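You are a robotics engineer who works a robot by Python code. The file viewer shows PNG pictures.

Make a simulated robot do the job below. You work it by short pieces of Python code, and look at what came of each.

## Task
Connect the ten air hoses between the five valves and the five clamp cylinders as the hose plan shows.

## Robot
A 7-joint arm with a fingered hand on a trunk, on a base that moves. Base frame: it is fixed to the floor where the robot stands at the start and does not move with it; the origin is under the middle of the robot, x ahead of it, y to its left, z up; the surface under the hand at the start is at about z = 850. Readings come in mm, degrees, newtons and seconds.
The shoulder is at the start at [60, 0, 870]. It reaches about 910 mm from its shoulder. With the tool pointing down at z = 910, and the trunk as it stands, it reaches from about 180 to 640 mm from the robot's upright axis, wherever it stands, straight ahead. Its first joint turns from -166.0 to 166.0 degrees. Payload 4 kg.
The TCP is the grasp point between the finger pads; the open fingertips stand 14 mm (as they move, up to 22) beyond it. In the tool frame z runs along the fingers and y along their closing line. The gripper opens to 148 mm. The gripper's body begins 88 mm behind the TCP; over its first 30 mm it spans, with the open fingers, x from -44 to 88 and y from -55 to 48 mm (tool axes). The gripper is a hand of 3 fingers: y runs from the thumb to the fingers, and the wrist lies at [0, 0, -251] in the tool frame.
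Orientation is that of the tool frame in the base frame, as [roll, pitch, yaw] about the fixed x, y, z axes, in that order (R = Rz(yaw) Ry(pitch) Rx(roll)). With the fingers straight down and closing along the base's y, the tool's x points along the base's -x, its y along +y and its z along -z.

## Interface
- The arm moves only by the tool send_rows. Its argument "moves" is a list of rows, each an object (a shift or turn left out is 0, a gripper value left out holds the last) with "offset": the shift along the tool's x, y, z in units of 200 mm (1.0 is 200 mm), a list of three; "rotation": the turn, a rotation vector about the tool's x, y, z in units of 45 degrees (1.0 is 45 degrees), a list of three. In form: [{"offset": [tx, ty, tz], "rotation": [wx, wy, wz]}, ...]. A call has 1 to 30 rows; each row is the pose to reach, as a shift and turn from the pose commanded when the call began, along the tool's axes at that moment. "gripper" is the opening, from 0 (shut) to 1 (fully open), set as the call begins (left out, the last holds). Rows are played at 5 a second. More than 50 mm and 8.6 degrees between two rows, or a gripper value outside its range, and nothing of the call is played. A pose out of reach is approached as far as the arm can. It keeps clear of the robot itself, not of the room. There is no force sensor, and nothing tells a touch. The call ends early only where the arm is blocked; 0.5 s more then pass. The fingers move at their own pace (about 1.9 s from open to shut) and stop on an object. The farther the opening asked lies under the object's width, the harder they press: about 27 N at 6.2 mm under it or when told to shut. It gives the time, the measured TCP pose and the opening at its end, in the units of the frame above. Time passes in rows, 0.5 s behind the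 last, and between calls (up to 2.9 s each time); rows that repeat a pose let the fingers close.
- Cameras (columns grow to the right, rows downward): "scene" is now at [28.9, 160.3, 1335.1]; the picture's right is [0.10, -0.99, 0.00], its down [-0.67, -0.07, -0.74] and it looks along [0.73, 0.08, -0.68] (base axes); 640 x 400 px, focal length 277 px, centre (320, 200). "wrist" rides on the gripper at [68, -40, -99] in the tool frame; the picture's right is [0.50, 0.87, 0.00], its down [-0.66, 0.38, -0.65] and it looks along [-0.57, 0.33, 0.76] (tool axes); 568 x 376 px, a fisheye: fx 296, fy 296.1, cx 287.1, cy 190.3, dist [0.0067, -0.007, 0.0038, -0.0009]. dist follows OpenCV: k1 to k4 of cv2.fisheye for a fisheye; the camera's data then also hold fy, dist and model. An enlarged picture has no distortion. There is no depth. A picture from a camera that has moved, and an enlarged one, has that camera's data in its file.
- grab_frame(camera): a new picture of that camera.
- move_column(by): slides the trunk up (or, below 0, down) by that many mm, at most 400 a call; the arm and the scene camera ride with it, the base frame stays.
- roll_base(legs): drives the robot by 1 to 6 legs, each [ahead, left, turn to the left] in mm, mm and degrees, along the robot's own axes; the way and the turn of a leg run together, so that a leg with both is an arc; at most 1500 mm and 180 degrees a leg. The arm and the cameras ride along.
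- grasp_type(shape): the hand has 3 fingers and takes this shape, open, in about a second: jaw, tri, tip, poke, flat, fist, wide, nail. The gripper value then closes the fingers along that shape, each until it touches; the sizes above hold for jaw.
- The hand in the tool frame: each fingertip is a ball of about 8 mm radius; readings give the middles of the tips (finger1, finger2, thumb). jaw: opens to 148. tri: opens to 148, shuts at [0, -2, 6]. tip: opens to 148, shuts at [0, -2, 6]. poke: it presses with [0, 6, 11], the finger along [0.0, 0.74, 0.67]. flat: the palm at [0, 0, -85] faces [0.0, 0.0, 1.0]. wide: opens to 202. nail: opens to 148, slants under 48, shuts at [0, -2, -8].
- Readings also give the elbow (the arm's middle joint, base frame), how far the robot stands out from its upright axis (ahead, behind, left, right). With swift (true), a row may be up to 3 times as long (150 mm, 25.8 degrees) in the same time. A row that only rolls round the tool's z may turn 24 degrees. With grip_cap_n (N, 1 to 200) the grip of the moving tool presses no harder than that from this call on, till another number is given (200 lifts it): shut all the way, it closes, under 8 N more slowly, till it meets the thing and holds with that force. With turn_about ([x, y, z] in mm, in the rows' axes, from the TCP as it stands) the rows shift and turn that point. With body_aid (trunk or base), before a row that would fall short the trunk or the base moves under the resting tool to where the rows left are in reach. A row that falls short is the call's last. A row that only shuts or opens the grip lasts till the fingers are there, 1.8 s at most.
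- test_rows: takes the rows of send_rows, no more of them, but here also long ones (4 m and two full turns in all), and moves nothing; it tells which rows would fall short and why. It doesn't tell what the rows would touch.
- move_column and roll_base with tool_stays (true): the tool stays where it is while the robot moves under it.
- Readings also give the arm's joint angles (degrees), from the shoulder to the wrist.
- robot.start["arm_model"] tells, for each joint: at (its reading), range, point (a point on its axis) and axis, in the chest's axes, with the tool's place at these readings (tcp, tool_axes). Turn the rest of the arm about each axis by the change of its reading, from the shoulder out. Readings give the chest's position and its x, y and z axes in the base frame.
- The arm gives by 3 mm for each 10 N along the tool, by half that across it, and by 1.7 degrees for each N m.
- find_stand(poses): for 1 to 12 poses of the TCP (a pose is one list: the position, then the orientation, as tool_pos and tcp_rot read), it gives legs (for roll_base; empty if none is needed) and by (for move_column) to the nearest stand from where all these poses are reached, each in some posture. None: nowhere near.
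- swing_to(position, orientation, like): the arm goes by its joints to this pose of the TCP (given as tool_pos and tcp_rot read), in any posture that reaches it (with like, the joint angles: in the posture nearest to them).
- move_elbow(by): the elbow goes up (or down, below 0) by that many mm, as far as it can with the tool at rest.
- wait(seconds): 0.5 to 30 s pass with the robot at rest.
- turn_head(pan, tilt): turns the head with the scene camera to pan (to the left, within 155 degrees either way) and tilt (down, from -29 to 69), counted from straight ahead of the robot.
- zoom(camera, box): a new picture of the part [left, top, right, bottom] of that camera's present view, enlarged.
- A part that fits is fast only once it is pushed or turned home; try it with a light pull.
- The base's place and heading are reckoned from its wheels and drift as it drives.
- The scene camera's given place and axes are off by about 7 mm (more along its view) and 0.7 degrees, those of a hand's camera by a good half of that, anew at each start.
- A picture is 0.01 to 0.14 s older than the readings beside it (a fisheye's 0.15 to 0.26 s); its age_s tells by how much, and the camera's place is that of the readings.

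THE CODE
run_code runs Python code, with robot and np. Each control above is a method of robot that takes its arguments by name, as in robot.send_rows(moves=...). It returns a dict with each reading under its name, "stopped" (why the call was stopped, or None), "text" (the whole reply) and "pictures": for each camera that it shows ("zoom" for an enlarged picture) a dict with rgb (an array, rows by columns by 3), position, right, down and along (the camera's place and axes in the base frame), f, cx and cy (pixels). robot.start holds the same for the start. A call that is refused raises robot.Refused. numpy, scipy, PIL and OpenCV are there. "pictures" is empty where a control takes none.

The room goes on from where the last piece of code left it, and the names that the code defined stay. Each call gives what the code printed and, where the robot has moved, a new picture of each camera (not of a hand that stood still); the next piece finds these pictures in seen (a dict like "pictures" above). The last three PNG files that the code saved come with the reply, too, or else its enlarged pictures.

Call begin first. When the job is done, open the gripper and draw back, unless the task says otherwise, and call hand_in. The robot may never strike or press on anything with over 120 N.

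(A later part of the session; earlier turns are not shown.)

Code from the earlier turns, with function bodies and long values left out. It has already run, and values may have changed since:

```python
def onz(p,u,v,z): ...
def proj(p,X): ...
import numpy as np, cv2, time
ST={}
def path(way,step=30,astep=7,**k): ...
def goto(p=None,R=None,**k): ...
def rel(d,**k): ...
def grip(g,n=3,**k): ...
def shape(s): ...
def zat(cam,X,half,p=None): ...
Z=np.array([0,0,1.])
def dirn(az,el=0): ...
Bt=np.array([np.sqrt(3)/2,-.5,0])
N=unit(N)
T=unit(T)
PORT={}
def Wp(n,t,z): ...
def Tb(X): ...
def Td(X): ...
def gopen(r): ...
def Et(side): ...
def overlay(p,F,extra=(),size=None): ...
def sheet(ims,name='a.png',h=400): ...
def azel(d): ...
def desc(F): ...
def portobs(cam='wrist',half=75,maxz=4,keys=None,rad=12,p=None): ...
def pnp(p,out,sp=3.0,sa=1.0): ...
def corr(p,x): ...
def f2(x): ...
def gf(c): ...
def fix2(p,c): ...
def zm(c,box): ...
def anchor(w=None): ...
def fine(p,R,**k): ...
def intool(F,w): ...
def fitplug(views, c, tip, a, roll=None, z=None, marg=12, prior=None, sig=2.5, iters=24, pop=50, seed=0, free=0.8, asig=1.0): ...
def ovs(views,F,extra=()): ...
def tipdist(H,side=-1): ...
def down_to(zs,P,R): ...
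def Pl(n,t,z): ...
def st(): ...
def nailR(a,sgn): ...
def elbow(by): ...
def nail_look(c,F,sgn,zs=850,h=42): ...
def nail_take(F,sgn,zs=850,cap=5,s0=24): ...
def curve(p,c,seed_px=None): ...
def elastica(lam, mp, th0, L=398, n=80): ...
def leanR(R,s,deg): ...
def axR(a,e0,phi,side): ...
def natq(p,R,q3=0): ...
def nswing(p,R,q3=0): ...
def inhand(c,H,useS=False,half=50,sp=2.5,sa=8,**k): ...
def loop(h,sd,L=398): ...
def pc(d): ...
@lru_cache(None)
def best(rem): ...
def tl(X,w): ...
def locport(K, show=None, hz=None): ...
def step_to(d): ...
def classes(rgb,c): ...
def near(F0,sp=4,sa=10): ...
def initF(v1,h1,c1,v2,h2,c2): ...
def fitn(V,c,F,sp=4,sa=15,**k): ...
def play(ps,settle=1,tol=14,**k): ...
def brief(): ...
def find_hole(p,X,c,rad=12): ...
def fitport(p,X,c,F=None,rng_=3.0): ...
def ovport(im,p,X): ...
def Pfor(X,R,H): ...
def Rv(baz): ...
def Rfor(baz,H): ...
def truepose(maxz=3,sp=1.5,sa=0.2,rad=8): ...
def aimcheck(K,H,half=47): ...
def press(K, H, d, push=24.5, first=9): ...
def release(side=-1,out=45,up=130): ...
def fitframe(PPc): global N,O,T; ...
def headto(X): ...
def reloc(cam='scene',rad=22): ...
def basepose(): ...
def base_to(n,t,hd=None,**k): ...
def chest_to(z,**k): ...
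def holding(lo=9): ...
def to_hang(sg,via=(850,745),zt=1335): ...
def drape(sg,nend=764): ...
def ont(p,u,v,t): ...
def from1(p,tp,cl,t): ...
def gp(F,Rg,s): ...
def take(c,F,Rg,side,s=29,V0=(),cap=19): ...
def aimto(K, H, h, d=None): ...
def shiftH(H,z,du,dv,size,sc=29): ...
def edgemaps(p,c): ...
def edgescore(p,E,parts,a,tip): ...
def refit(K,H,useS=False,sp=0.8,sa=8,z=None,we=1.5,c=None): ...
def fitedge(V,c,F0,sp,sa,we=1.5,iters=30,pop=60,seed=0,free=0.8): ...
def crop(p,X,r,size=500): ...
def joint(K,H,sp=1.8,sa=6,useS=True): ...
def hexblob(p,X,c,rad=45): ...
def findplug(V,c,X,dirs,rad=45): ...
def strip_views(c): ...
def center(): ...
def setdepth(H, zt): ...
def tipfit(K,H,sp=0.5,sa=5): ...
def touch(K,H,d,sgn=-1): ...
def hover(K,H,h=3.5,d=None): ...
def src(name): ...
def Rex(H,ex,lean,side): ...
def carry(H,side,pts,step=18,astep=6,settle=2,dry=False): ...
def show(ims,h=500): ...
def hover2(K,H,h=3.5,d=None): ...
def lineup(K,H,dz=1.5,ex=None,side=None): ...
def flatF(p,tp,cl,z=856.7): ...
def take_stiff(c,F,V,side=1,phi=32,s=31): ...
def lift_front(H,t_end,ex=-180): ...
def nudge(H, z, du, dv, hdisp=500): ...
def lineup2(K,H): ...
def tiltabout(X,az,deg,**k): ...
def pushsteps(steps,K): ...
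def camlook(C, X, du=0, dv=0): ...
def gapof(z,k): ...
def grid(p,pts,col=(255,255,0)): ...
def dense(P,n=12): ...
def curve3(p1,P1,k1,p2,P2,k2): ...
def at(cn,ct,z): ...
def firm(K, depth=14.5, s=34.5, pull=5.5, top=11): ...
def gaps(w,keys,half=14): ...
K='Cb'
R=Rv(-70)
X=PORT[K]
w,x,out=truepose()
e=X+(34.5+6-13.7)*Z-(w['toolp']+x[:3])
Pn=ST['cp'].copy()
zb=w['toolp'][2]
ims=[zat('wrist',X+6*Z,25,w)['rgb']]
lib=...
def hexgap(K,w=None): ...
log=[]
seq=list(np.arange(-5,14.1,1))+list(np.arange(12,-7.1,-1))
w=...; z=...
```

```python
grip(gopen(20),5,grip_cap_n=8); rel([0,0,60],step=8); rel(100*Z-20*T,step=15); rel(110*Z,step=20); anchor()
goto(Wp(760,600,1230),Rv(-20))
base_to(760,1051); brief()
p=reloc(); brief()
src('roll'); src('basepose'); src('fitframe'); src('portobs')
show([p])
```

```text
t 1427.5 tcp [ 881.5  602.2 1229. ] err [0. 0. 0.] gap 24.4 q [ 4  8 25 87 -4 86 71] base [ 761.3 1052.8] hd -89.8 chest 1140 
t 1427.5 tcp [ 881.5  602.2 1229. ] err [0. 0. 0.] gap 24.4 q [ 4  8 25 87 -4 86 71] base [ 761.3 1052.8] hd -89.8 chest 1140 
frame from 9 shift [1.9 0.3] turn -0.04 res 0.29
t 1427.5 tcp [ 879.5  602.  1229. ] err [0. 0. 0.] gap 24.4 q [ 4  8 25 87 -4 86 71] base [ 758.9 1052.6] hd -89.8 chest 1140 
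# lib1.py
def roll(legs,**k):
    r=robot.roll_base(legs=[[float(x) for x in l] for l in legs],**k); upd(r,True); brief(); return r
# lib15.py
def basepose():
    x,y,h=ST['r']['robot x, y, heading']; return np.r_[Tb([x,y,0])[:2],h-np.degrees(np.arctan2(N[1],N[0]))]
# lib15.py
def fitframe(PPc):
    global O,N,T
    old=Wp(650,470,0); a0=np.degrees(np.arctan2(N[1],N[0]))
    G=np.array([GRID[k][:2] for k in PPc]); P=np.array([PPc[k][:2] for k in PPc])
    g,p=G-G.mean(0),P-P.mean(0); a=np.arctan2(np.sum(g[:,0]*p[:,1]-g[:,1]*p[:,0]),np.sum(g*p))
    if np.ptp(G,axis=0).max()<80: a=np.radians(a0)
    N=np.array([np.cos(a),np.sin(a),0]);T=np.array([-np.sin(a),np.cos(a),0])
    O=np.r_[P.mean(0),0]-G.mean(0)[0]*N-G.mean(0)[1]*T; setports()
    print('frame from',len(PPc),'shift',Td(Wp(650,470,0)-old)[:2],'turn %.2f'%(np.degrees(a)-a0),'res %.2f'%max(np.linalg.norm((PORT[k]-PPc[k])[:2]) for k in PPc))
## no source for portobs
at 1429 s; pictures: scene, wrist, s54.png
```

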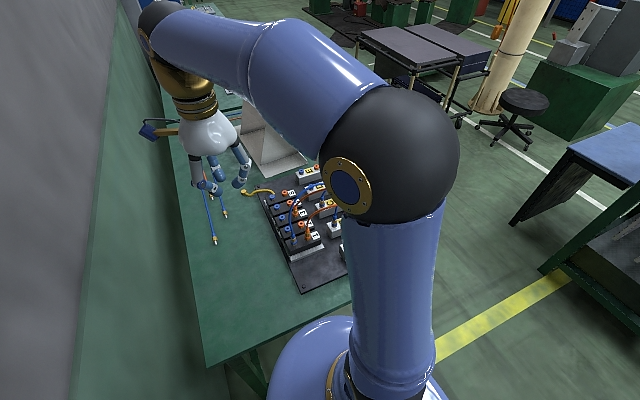

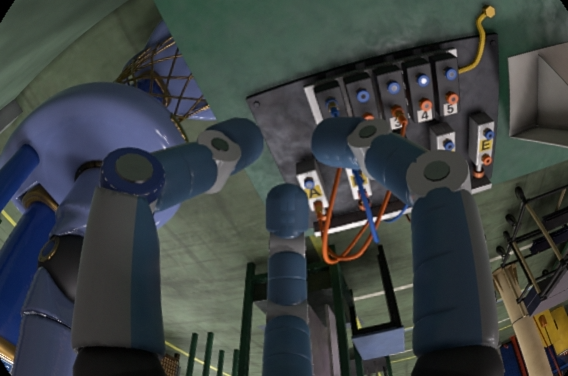

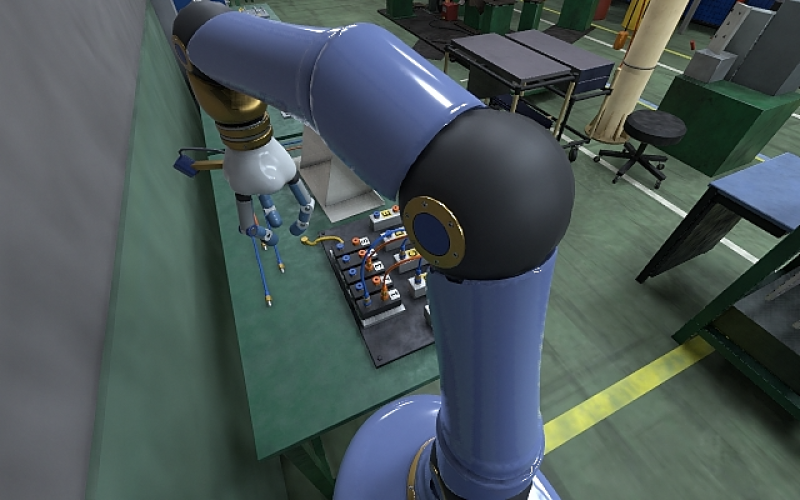

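```python
lib=r'''
def nail_find(c,n,t,az,sg=-1,q3=10,h=160):
    F=dict(tip=Wp(n,t,856.7),a=dirn(az)); Rn=nailR(F['a'],sg)
    shape('nail'); grip(gopen(22),grip_cap_n=5)
    X=F['tip']+23*F['a']
    nswing(X+h*Z+22*Rn@Bt,Rn,q3=q3)
    w=anchor(); z=zat('wrist',X,50,w); F=fitplug([z],c,F['tip'],F['a'],z=856.7,sig=5); print(desc(F)); i0=overlay(z,F)
    F,im=nail_look(c,F,sg,h=50); return F,[i0,im]
'''
open('lib24.py','a').write(lib); exec(lib)
sg=-1
F,ims=nail_find('b',962,444,-89.5)
show(ims)
```

```text
like [ -14.4   49.     6.8   59.2   -5.4   72.1 -129.9] 0.0
t 1436.0 tcp [ 941.2  420.9 1015.7] err [0. 0. 0.] gap 28.2 q [ -14   49    8   59   -6   72 -130] base [ 758.7 1052.5] hd -89.8 chest 1138 
tip [966.5 445.8 856.7] hosedir az,el [-90.1   0. ] score 554
tip [967.5 445.8 856.7] hosedir az,el [-90.4   0. ] score 398
at 1437 s; pictures: scene, wrist, s55.png
```

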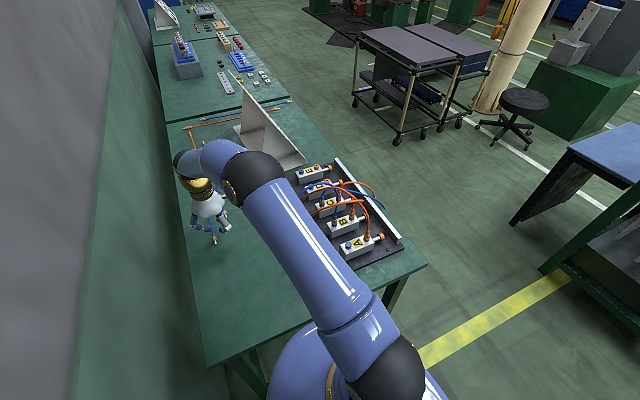

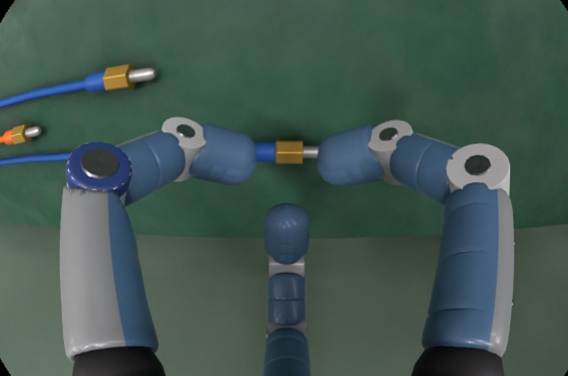

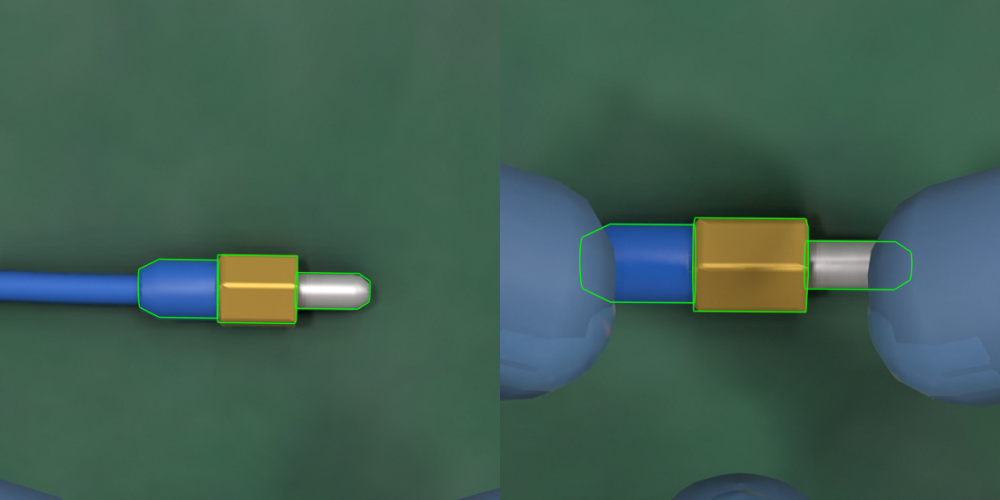

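```python
lib=r'''
def to_hang2(sg,nb=637):
    Rs=nailR(dirn(180),sg); R=ST['cR']; p=Tb(ST['cp'])
    path([(Wp(p[0],p[1]+40,960),R),(Wp(p[0],max(p[1]+100,520),1100),R),(Wp(p[0],700,1335),R),(Wp(900,745,1335),R)],step=18); holding()
    base_to(nb,1052); holding(); p=Tb(ST['cp'])
    path([(Wp(p[0]-20,760,1335),Rs),(Wp(430,755,1335),Rs),(Wp(415,742,1260),Rs)],step=20,astep=5,settle=3); holding(); brief()
'''
open('lib24.py','a').write(lib); exec(lib)
ok,im=nail_take(F,sg); holding(); grip(0,3,grip_cap_n=9)
to_hang2(sg)
drape(sg)
rel([0,0,130],step=25)
p=reloc()
show([im,p])
```

```text
gap 28.5 r [22.  22.4 21.7] z [-7.3 -8.  -7.8] tcp [960.2 421.3 849. ] err [-2.2 -0.5  1. ]
gap 14.6 r [13.6 14.2 15.7] z [-8.5 -7.8 -9.2] tcp [959.8 422.  873. ] err [-2.5  0.2  1. ]
t 1455.1 tcp [ 778.1  739.7 1337.2] err [0. 0. 0.] gap 12.6 q [ -16  -10   11   86    2  104 -123] base [ 636.1 1049.7] hd -90.0 chest 1140 
t 1465.0 tcp [ 415.1  742.2 1263.1] err [0.1 0.2 3.1] gap 12.7 q [ 10  -6 -29  95  -2  90 -99] base [ 636.3 1049.7] hd -90.0 chest 1140 
no ports seen
at 1482 s; pictures: scene, wrist, s56.png
```

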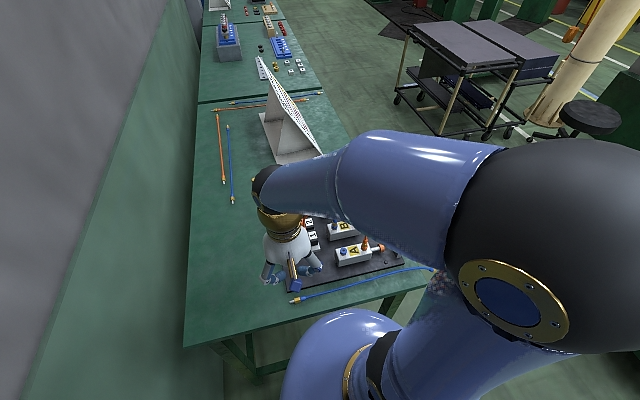

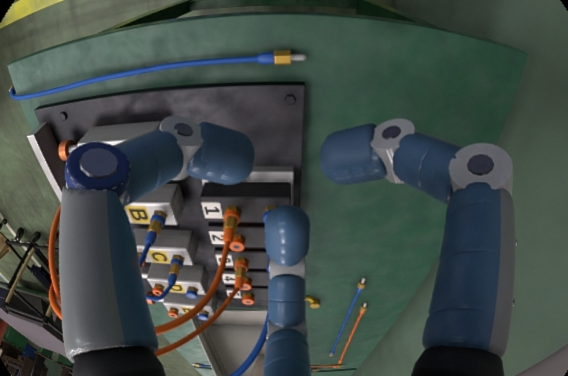

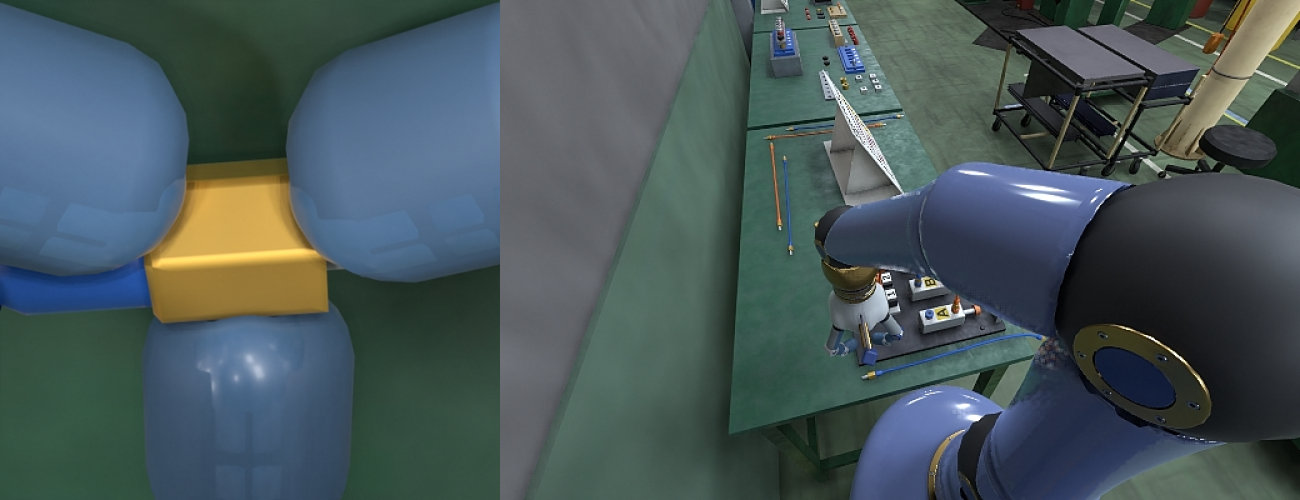

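```python
shape('jaw'); grip(gopen(30),grip_cap_n=8)
P2,R2=camlook(Wp(985,680,975),PORT['1b']+10*Z,du=12,dv=12); print(Tb(P2))
nswing(P2+90*Z,R2,q3=10); goto(P2,R2,settle=2); w=anchor(); im=gaps(w,['1b','1o','3o','Cb'])
show(im+[w])
goto(P2+150*Z,R2)
nswing(Wp(637,700,1250),Rv(30),q3=0)
print(robot.start['text'][:0], ST['r'].keys())
```

```text
[877.9 655.8 921.7]
like [-42.9  29.2   7.3 101.2 -26.1  68.9  80.9] 0.0
t 1488.6 tcp [ 878.5  655.4 1011.4] err [0. 0. 0.] gap 45.0 q [-45  29   5 101 -25  69  80] base [ 636.3 1049.7] hd -90.0 chest 1140 
like [  0.1 -12.3  -0.  104.6  -0.   87.7  -0.1] 0.0
t 1493.5 tcp [ 637.5  700.4 1249.7] err [0. 0. 0.] gap 45.0 q [  0 -12   0 105   0  88   0] base [ 636.4 1049.7] hd -90.0 chest 1140 
 dict_keys(['stopped', 'text', 't', 'tool_pos', 'tcp_rot', 'finger_gap', 'shape', 'fingertips', 'joint angles', 'elbow', 'trunk travel left (down, up)', 'robot x, y, heading', 'stands out', 'chest position', 'chest axes', 'head pan, tilt', 'pictures'])
at 1493 s; pictures: scene, wrist, s57.png
```

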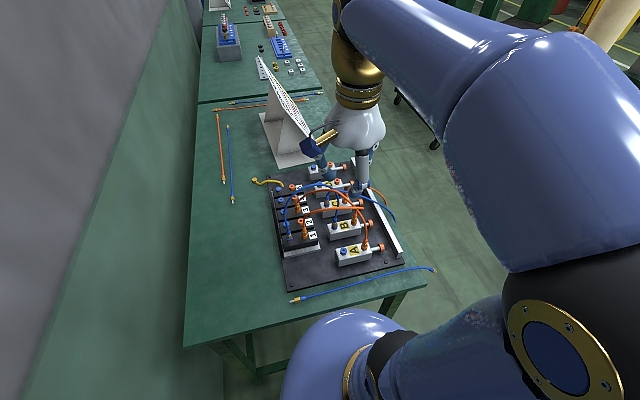

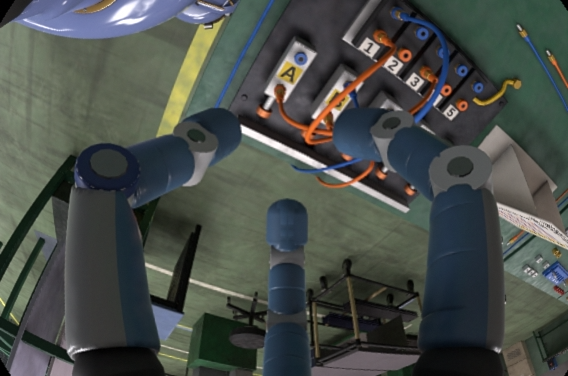

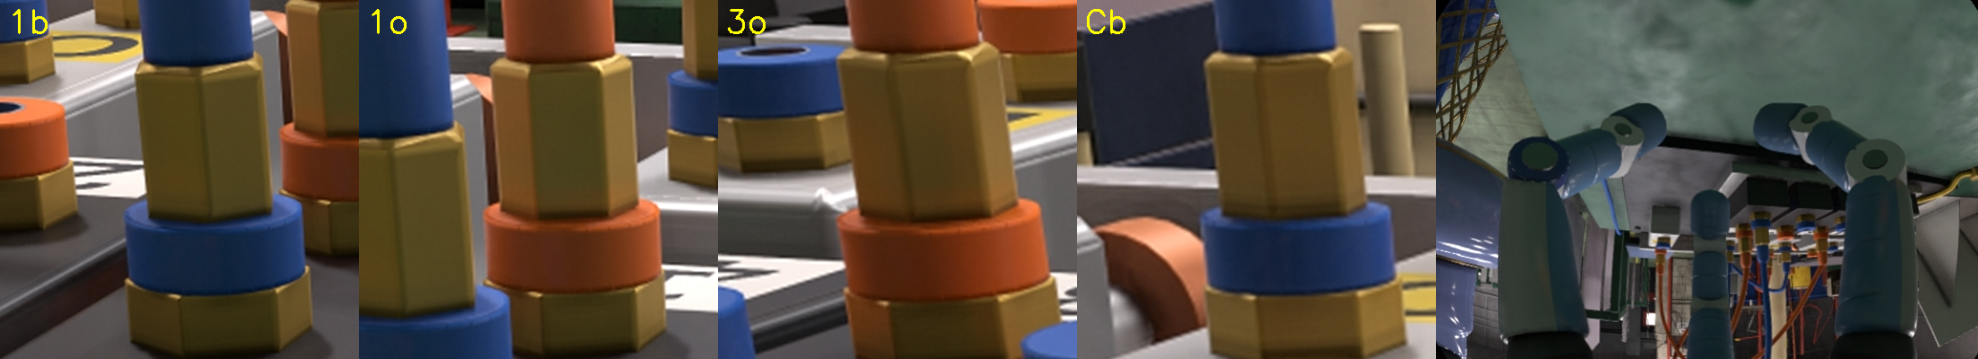

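```python
lib=r'''
def to_front(t=560,n=70):
    b=basepose(); base_to(b[0],1130); base_to(50,1130); base_to(50,1130,0)
    b=basepose(); goto(Wp(b[0]+330,b[1],1330),Rv(120)); chest_to(880)
    base_to(25,t+40); reloc(); base_to(n,t,0); return reloc()
def to_left(n=637,t=1052):
    b=basepose(); base_to(25,b[1]); base_to(25,1130); chest_to(1140); base_to(25,1130,-90); base_to(n-40,1130); reloc(); base_to(n,t+25); reloc(); base_to(n,t,-90); return reloc()
'''
open('lib24.py','a').write(lib); exec(lib)
p=to_front(); brief()
show([p])
```

```text
t 1495.0 tcp [ 636.8  780.6 1249.1] err [0. 0. 0.] gap 45.0 q [  0 -12   0 104   0  88   0] base [ 638.2 1130. ] hd -90.2 chest 1140 
t 1499.1 tcp [  38.4  779.1 1250.4] err [0. 0. 0.] gap 45.0 q [  0 -12   0 104   0  88   0] base [  43.5 1127.5] hd -90.0 chest 1140 
t 1503.6 tcp [ 394.2 1143.3 1250.5] err [0. 0. 0.] gap 45.0 q [  0 -12   0 104   0  88   0] base [  43.9 1129.6] hd 2.0 chest 1140 
t 1512.1 tcp [ 357.1  589.5 1070.1] err [0. 0. 0.] gap 45.0 q [  1 -13  -1  92   0 102   0] base [ 32.1 594.5] hd 2.1 chest 884 
frame from 2 shift [-2.4 -6.7] turn 0.00 res 0.29
t 1514.7 tcp [ 396.5  541.  1069.2] err [0. 0. 0.] gap 45.0 q [  1 -13  -1  92   0 102   0] base [ 64.7 555.9] hd -0.6 chest 883 
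frame from 1 shift [ 1.  -1.2] turn 0.00 res 0.00
t 1514.7 tcp [ 395.5  542.2 1069.2] err [0. 0. 0.] gap 45.0 q [  1 -13  -1  92   0 102   0] base [ 63.8 557.1] hd -0.6 chest 883
at 1516 s; pictures: scene, wrist, s58.png
```

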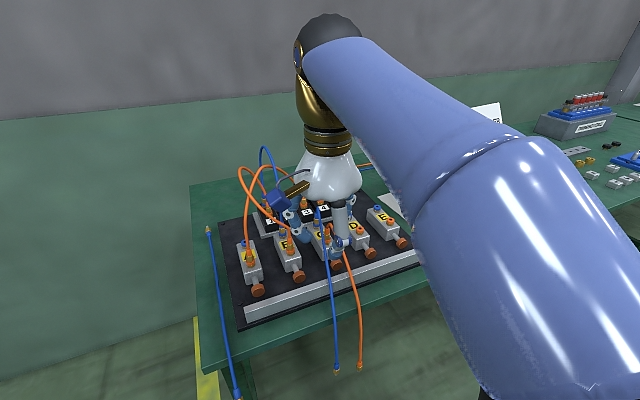

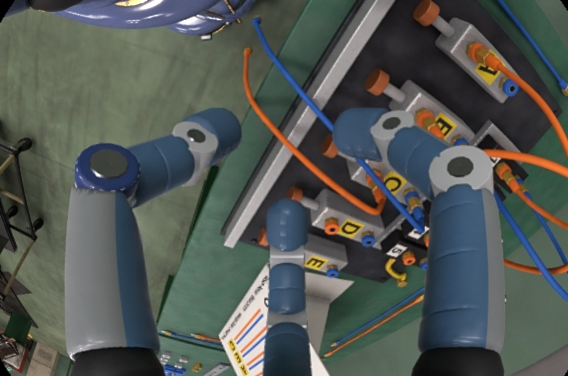

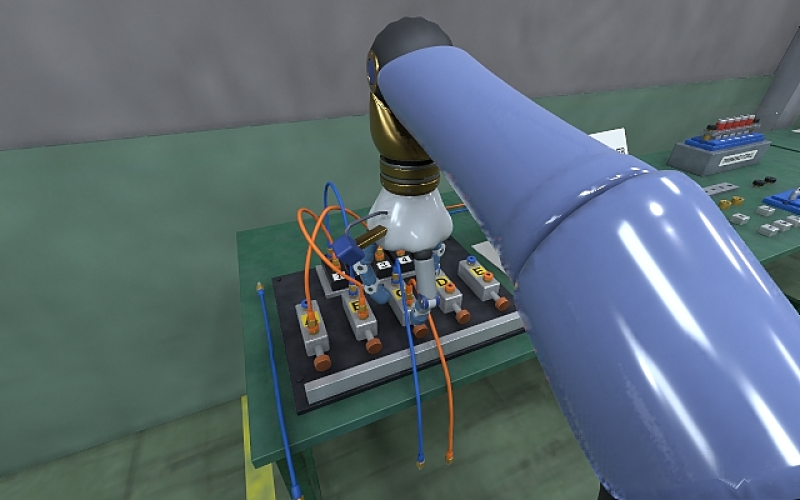

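```python
chest_to(1100)
nswing(Wp(380,330,1130),Rv(150),q3=0)
p=reloc(rad=25); p=reloc(); brief()
s=zat('scene',Wp(350,620,780),130)
show([p,s],600)
```

```text
like [ 42.8  -2.9   1.3 109.3   0.1  73.6 -71.9] 0.0
t 1520.7 tcp [ 380.5  331.  1130.5] err [0. 0. 0.] gap 45.0 q [ 32  -3  -9 109   0  74 -72] base [ 63.6 557.3] hd -0.6 chest 1100 
frame from 10 shift [-1.8  0.8] turn 0.35 res 0.37
frame from 10 shift [-0.   0.1] turn 0.00 res 0.34
t 1520.7 tcp [ 381.4  331.8 1130.5] err [0. 0. 0.] gap 45.0 q [ 32  -3  -9 109   0  74 -72] base [ 66.  560.1] hd -0.9 chest 1100
at 1523 s; pictures: scene, wrist, s59.png
```

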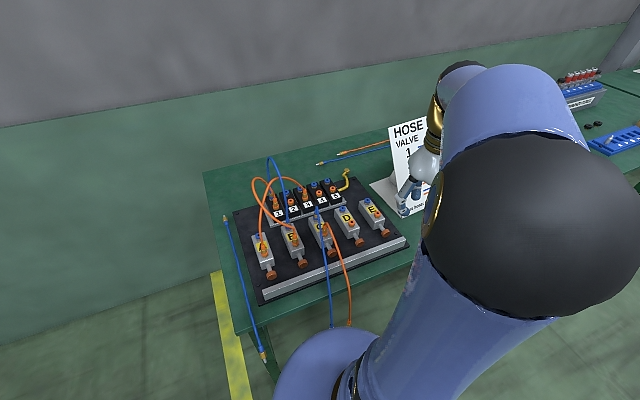

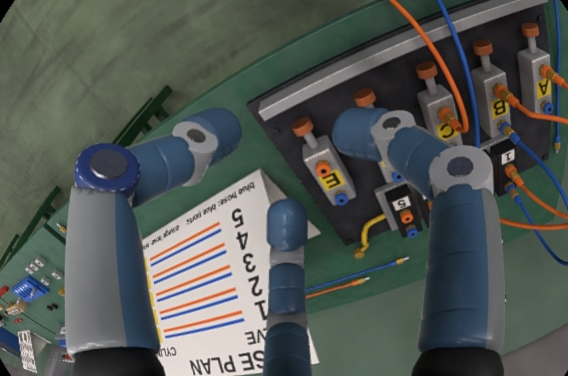

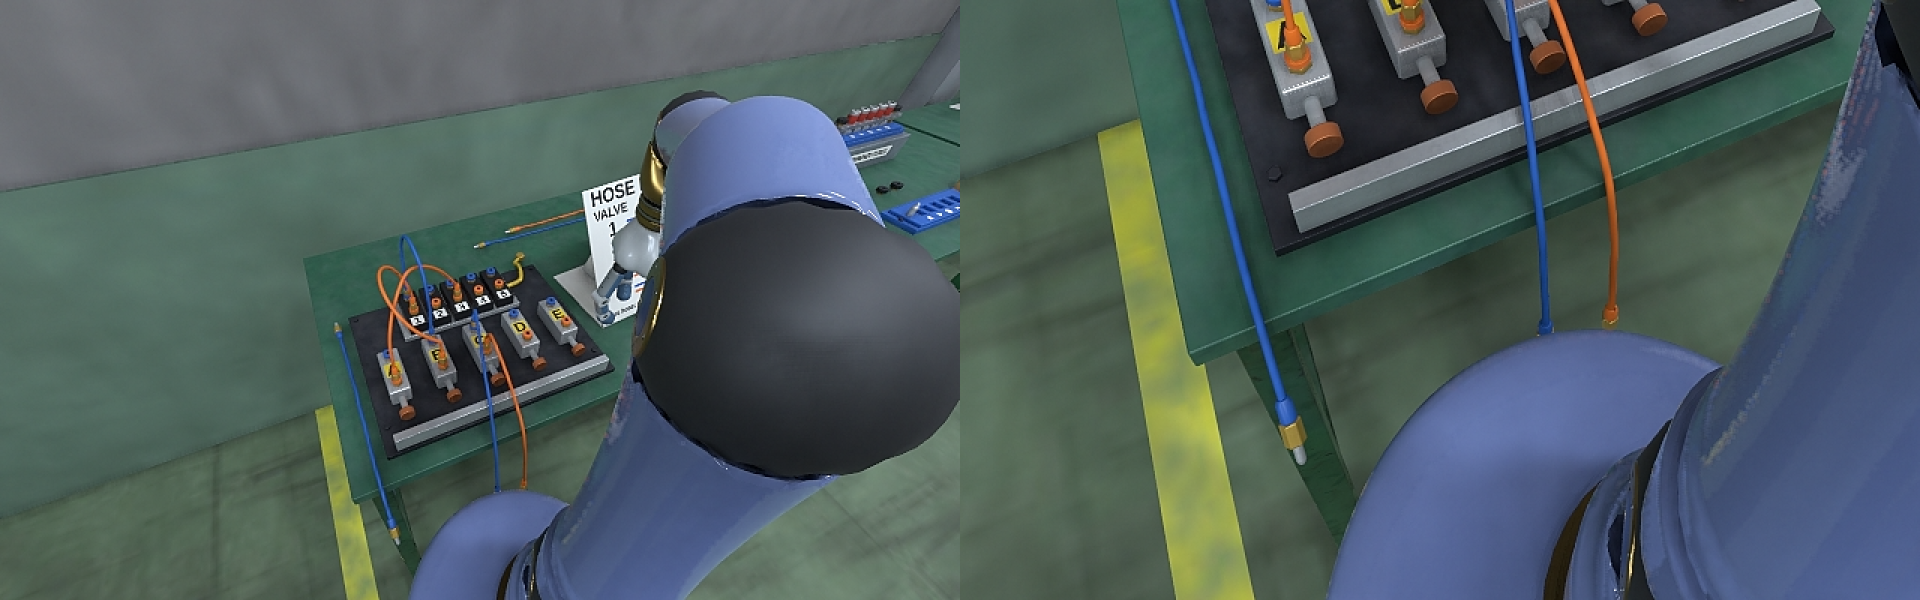

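```python
lib=r'''
def front_strip(c):
    X=Wp(335,730,806); p=headto(X); zs=zat('scene',X,28,p)
    Rg=axR(dirn(0,48),dirn(180)+Z,32,1)
    goto(Wp(380,560,1200),Rg); goto(Wp(340,740,1120),Rg); chest_to(900,tool_stays=True)
    grip(gopen(30),2,grip_cap_n=8)
    goto(Wp(320,750,875),Rg,settle=2); w=anchor(); V=[zat('wrist',X,65,w)]
    goto(Wp(345,715,870),Rv(175),settle=2); w=anchor(); V.insert(0,zat('wrist',X,65,w))
    F=findplug(V,c,X,[dirn(0,45),dirn(0,85)])
    return F,V,zs
'''
open('lib24.py','a').write(lib); exec(lib)
F,V,zs=front_strip('b'); brief()
show(ovs(V,F)+[overlay(zs,F)])
```

```text
hex at [336.2 729.2 803.8] [0.54, 0.54]
tip [321.8 729.  789.9] hosedir az,el [-0.  46.2] score 1033
t 1540.4 tcp [346.7 714.1 869.2] err [-0.1  0.2  0.2] gap 45.0 q [-45 -13  -8 130  -2  63 -17] base [ 66.  560.1] hd -0.9 chest 898
at 1540 s; pictures: scene, wrist, s60.png
```

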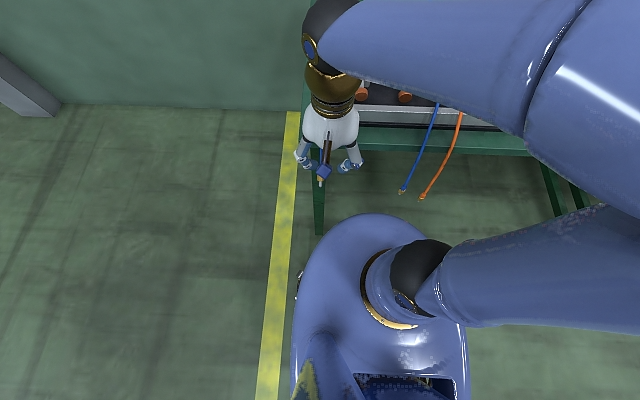

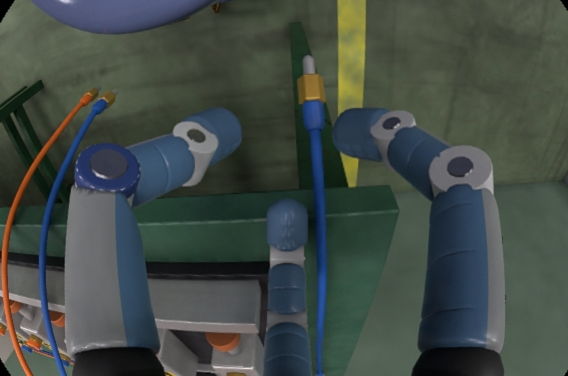

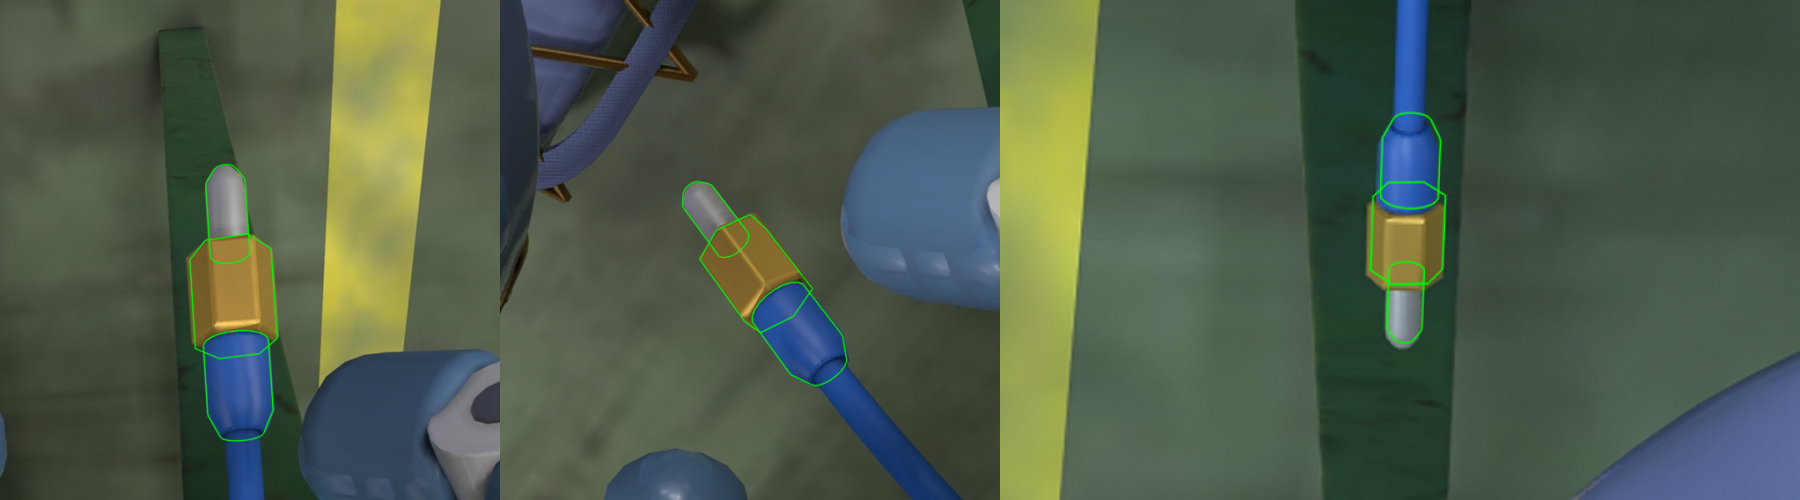

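```python
lib=r'''
def take_stiff2(c,F,V,side=1,phi=31,s=31):
    Rg=axR(F['a'],dirn(180)+Z,phi,side)
    G=gp(F,Rg,s); E=Rg@Et(side)
    goto(G+20*E-60*Rg[:,2],Rg,step=15)
    grip(gopen(20),2,grip_cap_n=8)
    goto(G+22*E-28*Rg[:,2],Rg,step=15)
    H,ims=take(c,F,Rg,side,s,V); brief(); return H,ims
'''
open('lib24.py','a').write(lib); exec(lib)
H,ims=take_stiff2('b',F,V); show(ims)
```

```text
tip [321.4 729.8 790.1] hosedir az,el [ 0.5 46.2] score 1490
gap 23.1 r [20.5 19.9 19.7] z [6.6 5.7 6.7] tcp [347.1 729.2 819.5] err [ 2.  -0.8  1.4]
gap 8.9 r [10.  11.1  9. ] z [6.7 4.6 4.4] tcp [346.9 729.2 819.4] err [ 1.8 -0.7  1.3]
tip [330.5 730.2 786. ] hosedir az,el [-0.5 60.4] score 211 | in tool [ 1.  -8.5 36.3] [-0.004, 0.286, -0.958] phi 16.6
s [31.8 34.1 30.4] up [-3.3 -3.5  9.6] lat [  8.4 -11.   -1.1] d [ 9.  11.5  9.6]
t 1551.7 tcp [346.2 729.8 820. ] err [ 1.  -0.1  1.9] gap 8.9 q [-38   1  -5 127   8  63  28] base [ 66.  560.1] hd -0.9 chest 898
at 1552 s; pictures: scene, wrist, s61.png
```

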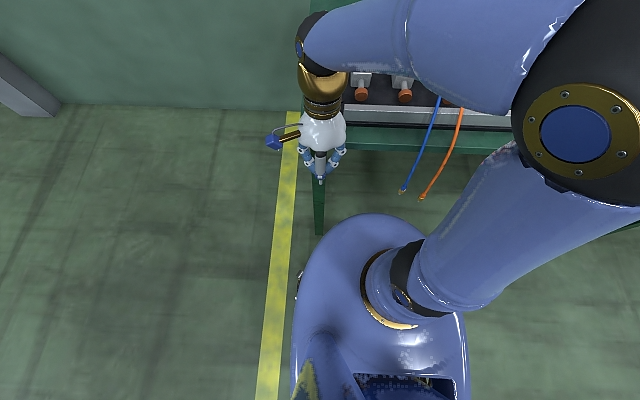

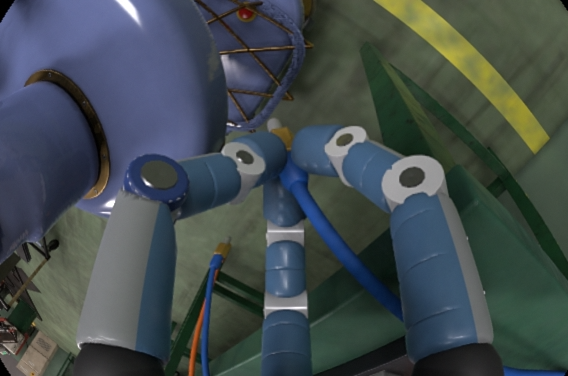

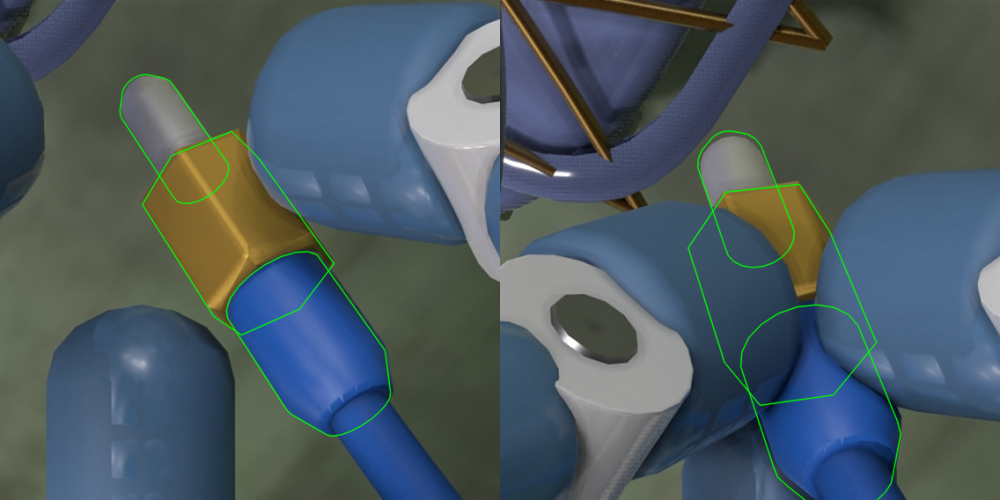

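```python
lib=r'''
def lift_front2(H,t_end,ex=-176):
    carry(H,1,[(335,732,870,0,25),(385,738,1020,0,15)])
    chest_to(1010,tool_stays=True)
    carry(H,1,[(430,742,1200,0,10),(410,740,1210,-60,10),(400,720,1210,-120,10),(400,640,1200,ex,10),(400,t_end,1190,ex,10)],settle=4)
    carry(H,1,[(400,t_end,1030,ex,5)],settle=4)
'''
open('lib24.py','a').write(lib); exec(lib)
K='Db'
lift_front2(H,420)
carry(H,1,[(430,415,965,-176,5),(540,392,955,-176,3),(609.8,382.3,950,-176,0)],step=14)
p=headto(PORT[K])
H2,ims=refit(K,H,useS=True,sp=1.5,sa=7)
show([zat('scene',Wp(520,420,940),130)]+ims)
```

```text
t 1555.0 tcp [ 394.1  735.3 1056.8] err [ 1.6 -1.8  0.3] gap 8.4 q [-42  -7  -6  91  -1  95  35] base [ 66.  560.1] hd -0.9 chest 898 
STOPPED None want [ 395.7  420.5 1227. ] at [ 397.2  717.8 1245.7] ['out of reach, approached as far as the arm can: row 1 (row 1: joint 6 at its end (1 is at the shoulder); short by 3.0 mm and 6.0 degrees)'] [-101.5    2.8  -71.    68.4   -1.6  115.2  142.8]
Traceback (most recent call last):
  File "code173", line 10, in <module>
    lift_front2(H,420)
    ~~~~~~~~~~~^^^^^^^
RuntimeError: stopped
at 1566 s; pictures: scene, wrist
```

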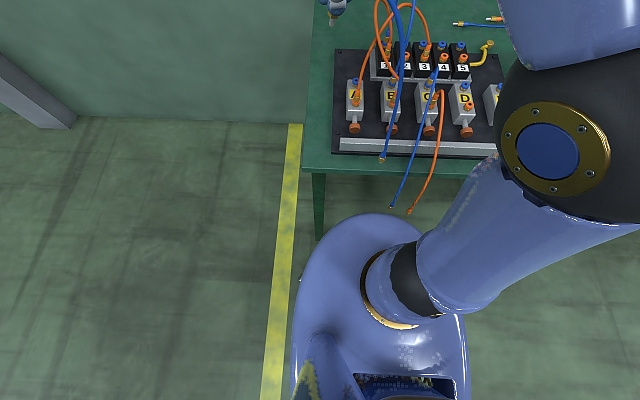

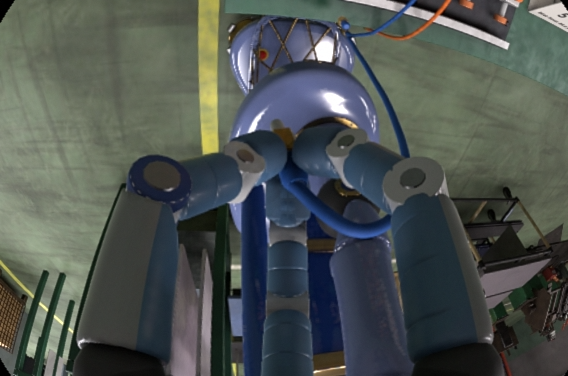

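```python
anchor(); chest_to(1080,tool_stays=True)
R=Rex(H,-110,15,1); nswing(Pfor(Wp(410,690,1200),R,H),R,q3=0)
carry(H,1,[(410,560,1190,-125,15),(410,430,1160,-150,12),(405,420,1100,-174,10)],settle=4)
chest_to(1010,tool_stays=True)
carry(H,1,[(405,420,1020,-174,8)],settle=4)
carry(H,1,[(430,415,965,-174,5),(540,392,955,-174,3),(609.8,382.3,950,-174,0)],step=14)
p=headto(PORT[K])
H2,ims=refit(K,H,useS=True,sp=1.5,sa=7)
show([zat('scene',Wp(520,420,940),130)]+ims)
```

```text
like [-24.5  -7.4   1.   91.3  -0.9  97.4 134.6] 0.0
t 1575.5 tcp [ 407.   682.9 1236. ] err [0. 0. 0.] gap 0.0 q [-24  -8   1  92  -1  97 135] base [ 66.  560.1] hd -0.9 chest 1079 
Traceback (most recent call last):
  File "code174", line 3, in <module>
    carry(H,1,[(410,560,1190,-125,15),(410,430,1160,-150,12),(405,420,1100,-174,10)],settle=4)
    ~~~~~^^^^^^^^^^^^^^^^^^^^^^^^^^^^^^^^^^^^^^^^^^^^^^^^^^^^^^^^^^^^^^^^^^^^^^^^^^^^^^^^^^^^^
RuntimeError: hand is empty, gap 0.0
at 1582 s; pictures: scene, wrist
```

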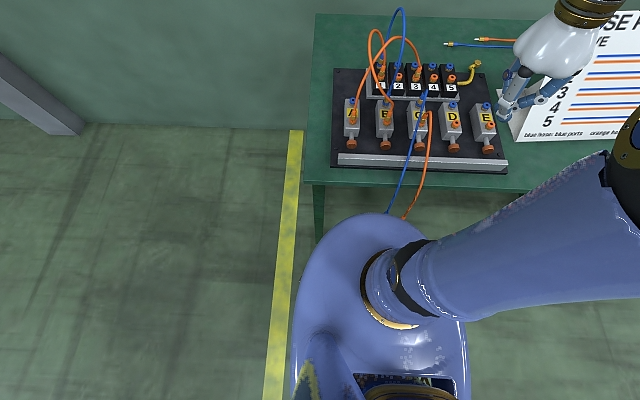

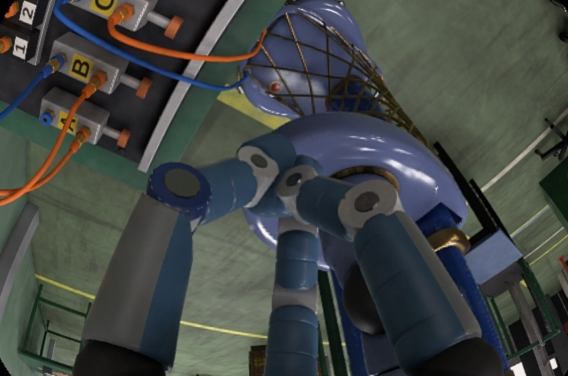

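```python
grip(gopen(34),3,grip_cap_n=8)
goto(Wp(380,600,1130),Rv(30)); goto(Wp(330,830,1050),Rv(100)); goto(Wp(320,860,900),Rv(100),settle=2); w=anchor()
p=headto(Wp(350,700,0))
show([w,p],600)
```

```text
at 1594 s; pictures: scene, wrist, s62.png
```

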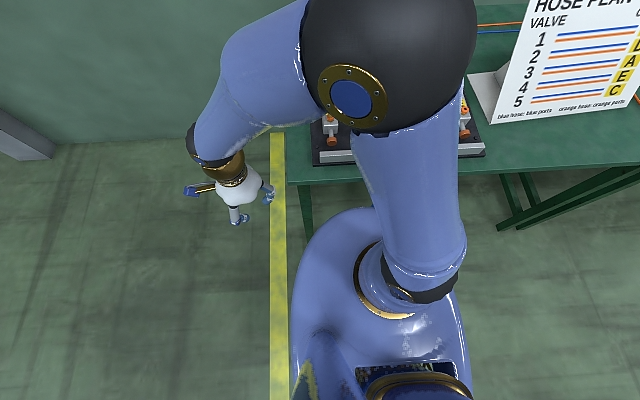

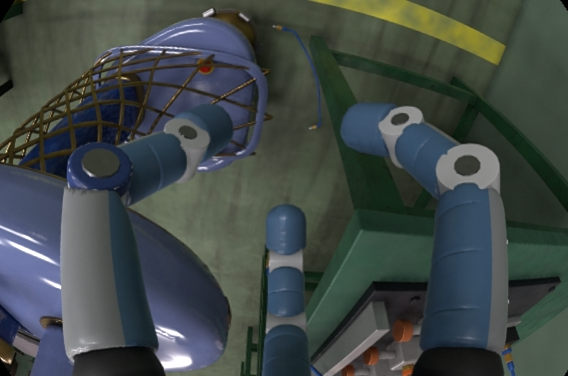

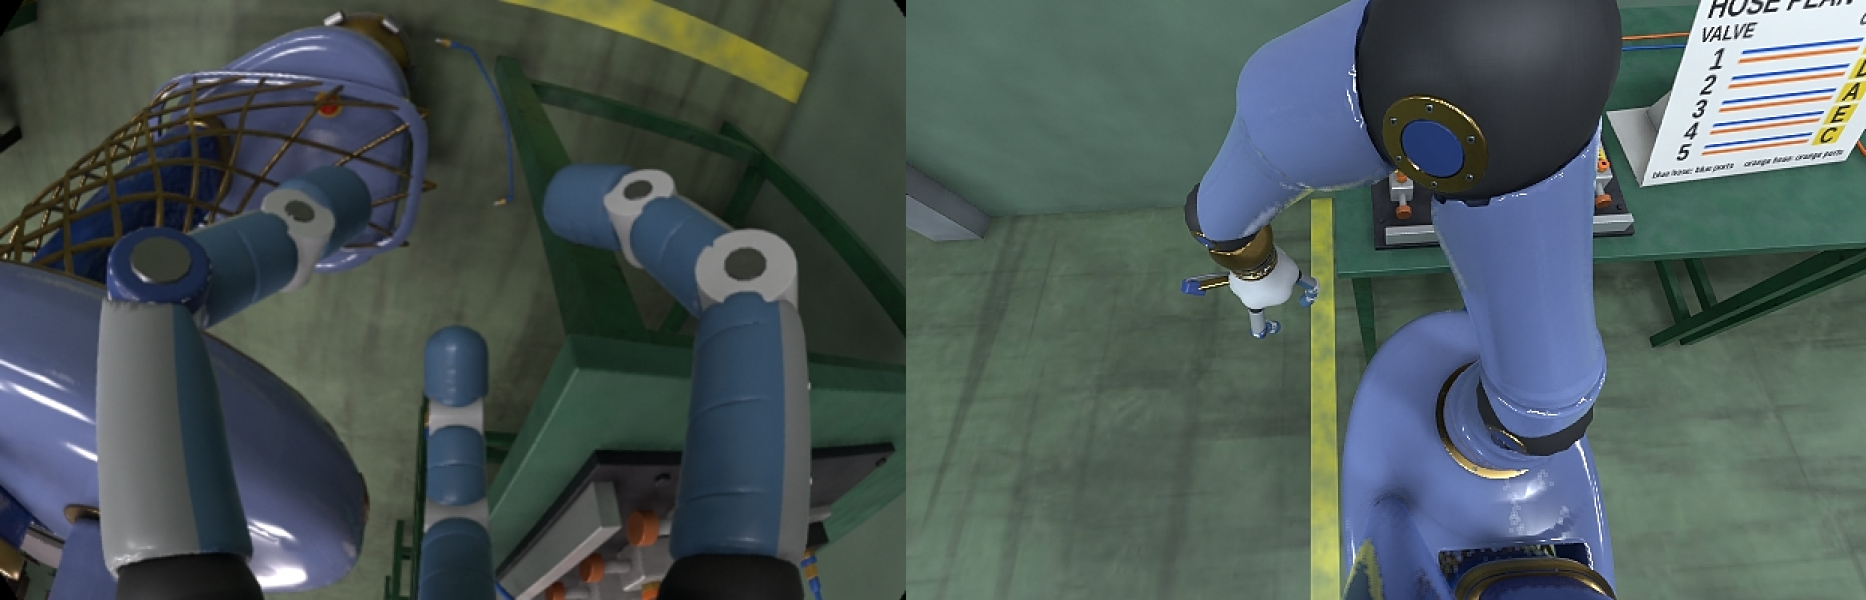

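```python
z1=zm('wrist',[284-28,30-28,284+28,30+28]); z2=zm('wrist',[314-28,124-28,314+28,124+28])
for q in [(274,25),(284,28),(296,32),(310,55),(319,90),(319,125),(309,128),(314,36)]:
    print(q,Tb(onz(w,*q,5)))
print(ST['r']['trunk travel left (down, up)'],ST['r']['chest position'],ST['r']['stands out'])
show([z1,z2])
```

```text
(274, 25) [299.5 768.9   5. ]
(284, 28) [333.  764.2   5. ]
(296, 32) [373.7 757.8   5. ]
(310, 55) [435.1 687.6   5. ]
(319, 90) [494.2 566.8   5. ]
(319, 125) [527.7 427.1   5. ]
(309, 128) [493.1 407.    5. ]
(314, 36) [434.  755.9   5. ]
[-515.0, 75.0] [-102.8, 552.2, 1079.0] [307.0, 324.0, 410.0, 315.0]
at 1594 s; pictures: s63.png
```

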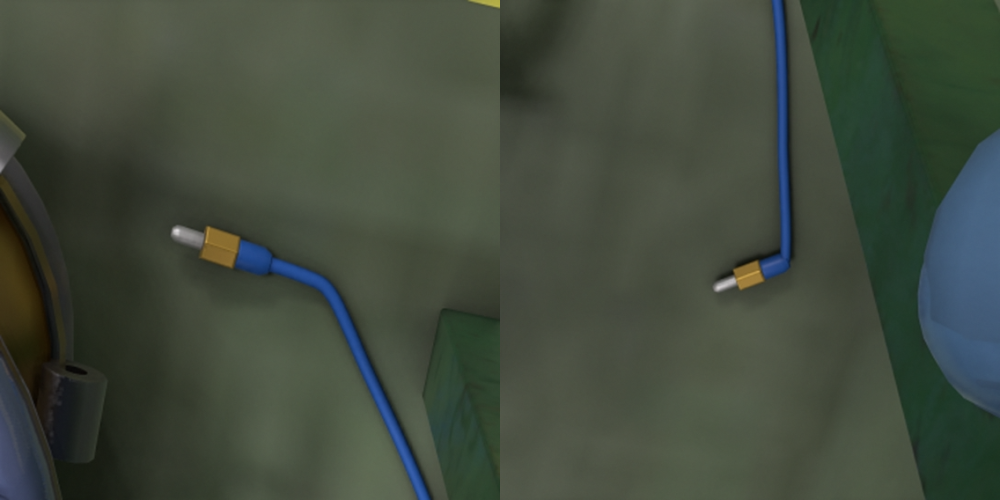

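```python
goto(Wp(330,800,1000),Rv(100))
base_to(-160,560); base_to(-160,790,0); 
sg=1; a=dirn(-8); Rn=nailR(a,sg); print(azel(Rn@Bt))
shape('nail'); grip(gopen(22),grip_cap_n=5)
nswing(Wp(250,790,1000),Rn,q3=0)
chest_to(800); chest_to(570); brief()
goto(Wp(280,785,300),Rn,settle=2); w=anchor(); brief(); print(Tb(ST['r']['elbow']))
p=headto(Wp(330,765,0))
show([w,p],600)
```

```text
t 1596.7 tcp [ 98.4 797.8 999.8] err [0. 0. 0.] gap 51.7 q [-43  -1   8 128   0  53  70] base [-158.5  556. ] hd -0.1 chest 1081 
t 1599.0 tcp [  97.2 1038.4  999.3] err [0. 0. 0.] gap 51.7 q [-43  -1   8 128   0  53  70] base [-157.2  795.3] hd 0.1 chest 1079 
[82.  0.]
like [ -0.8   5.1  -2.1 120.9   0.2  54.   36.6] 0.0
t 1605.3 tcp [250.4 788.5 999.8] err [0. 0. 0.] gap 29.5 q [ -5   5  -7 121   1  54  36] base [-157.3  795. ] hd 0.1 chest 1080 
t 1612.5 tcp [250.2 789.5 488.7] err [0. 0. 0.] gap 29.5 q [ -2   5  -3 121   0  54  36] base [-157.2  795. ] hd 0.1 chest 568 
t 1614.4 tcp [277.6 782.2 299.9] err [-0.9  0.2 -0.1] gap 29.6 q [  0  33  -2 123   3  24  33] base [-157.2  795. ] hd 0.1 chest 568 
[113.4 792.1 830.9]
at 1616 s; pictures: scene, wrist, s64.png
```

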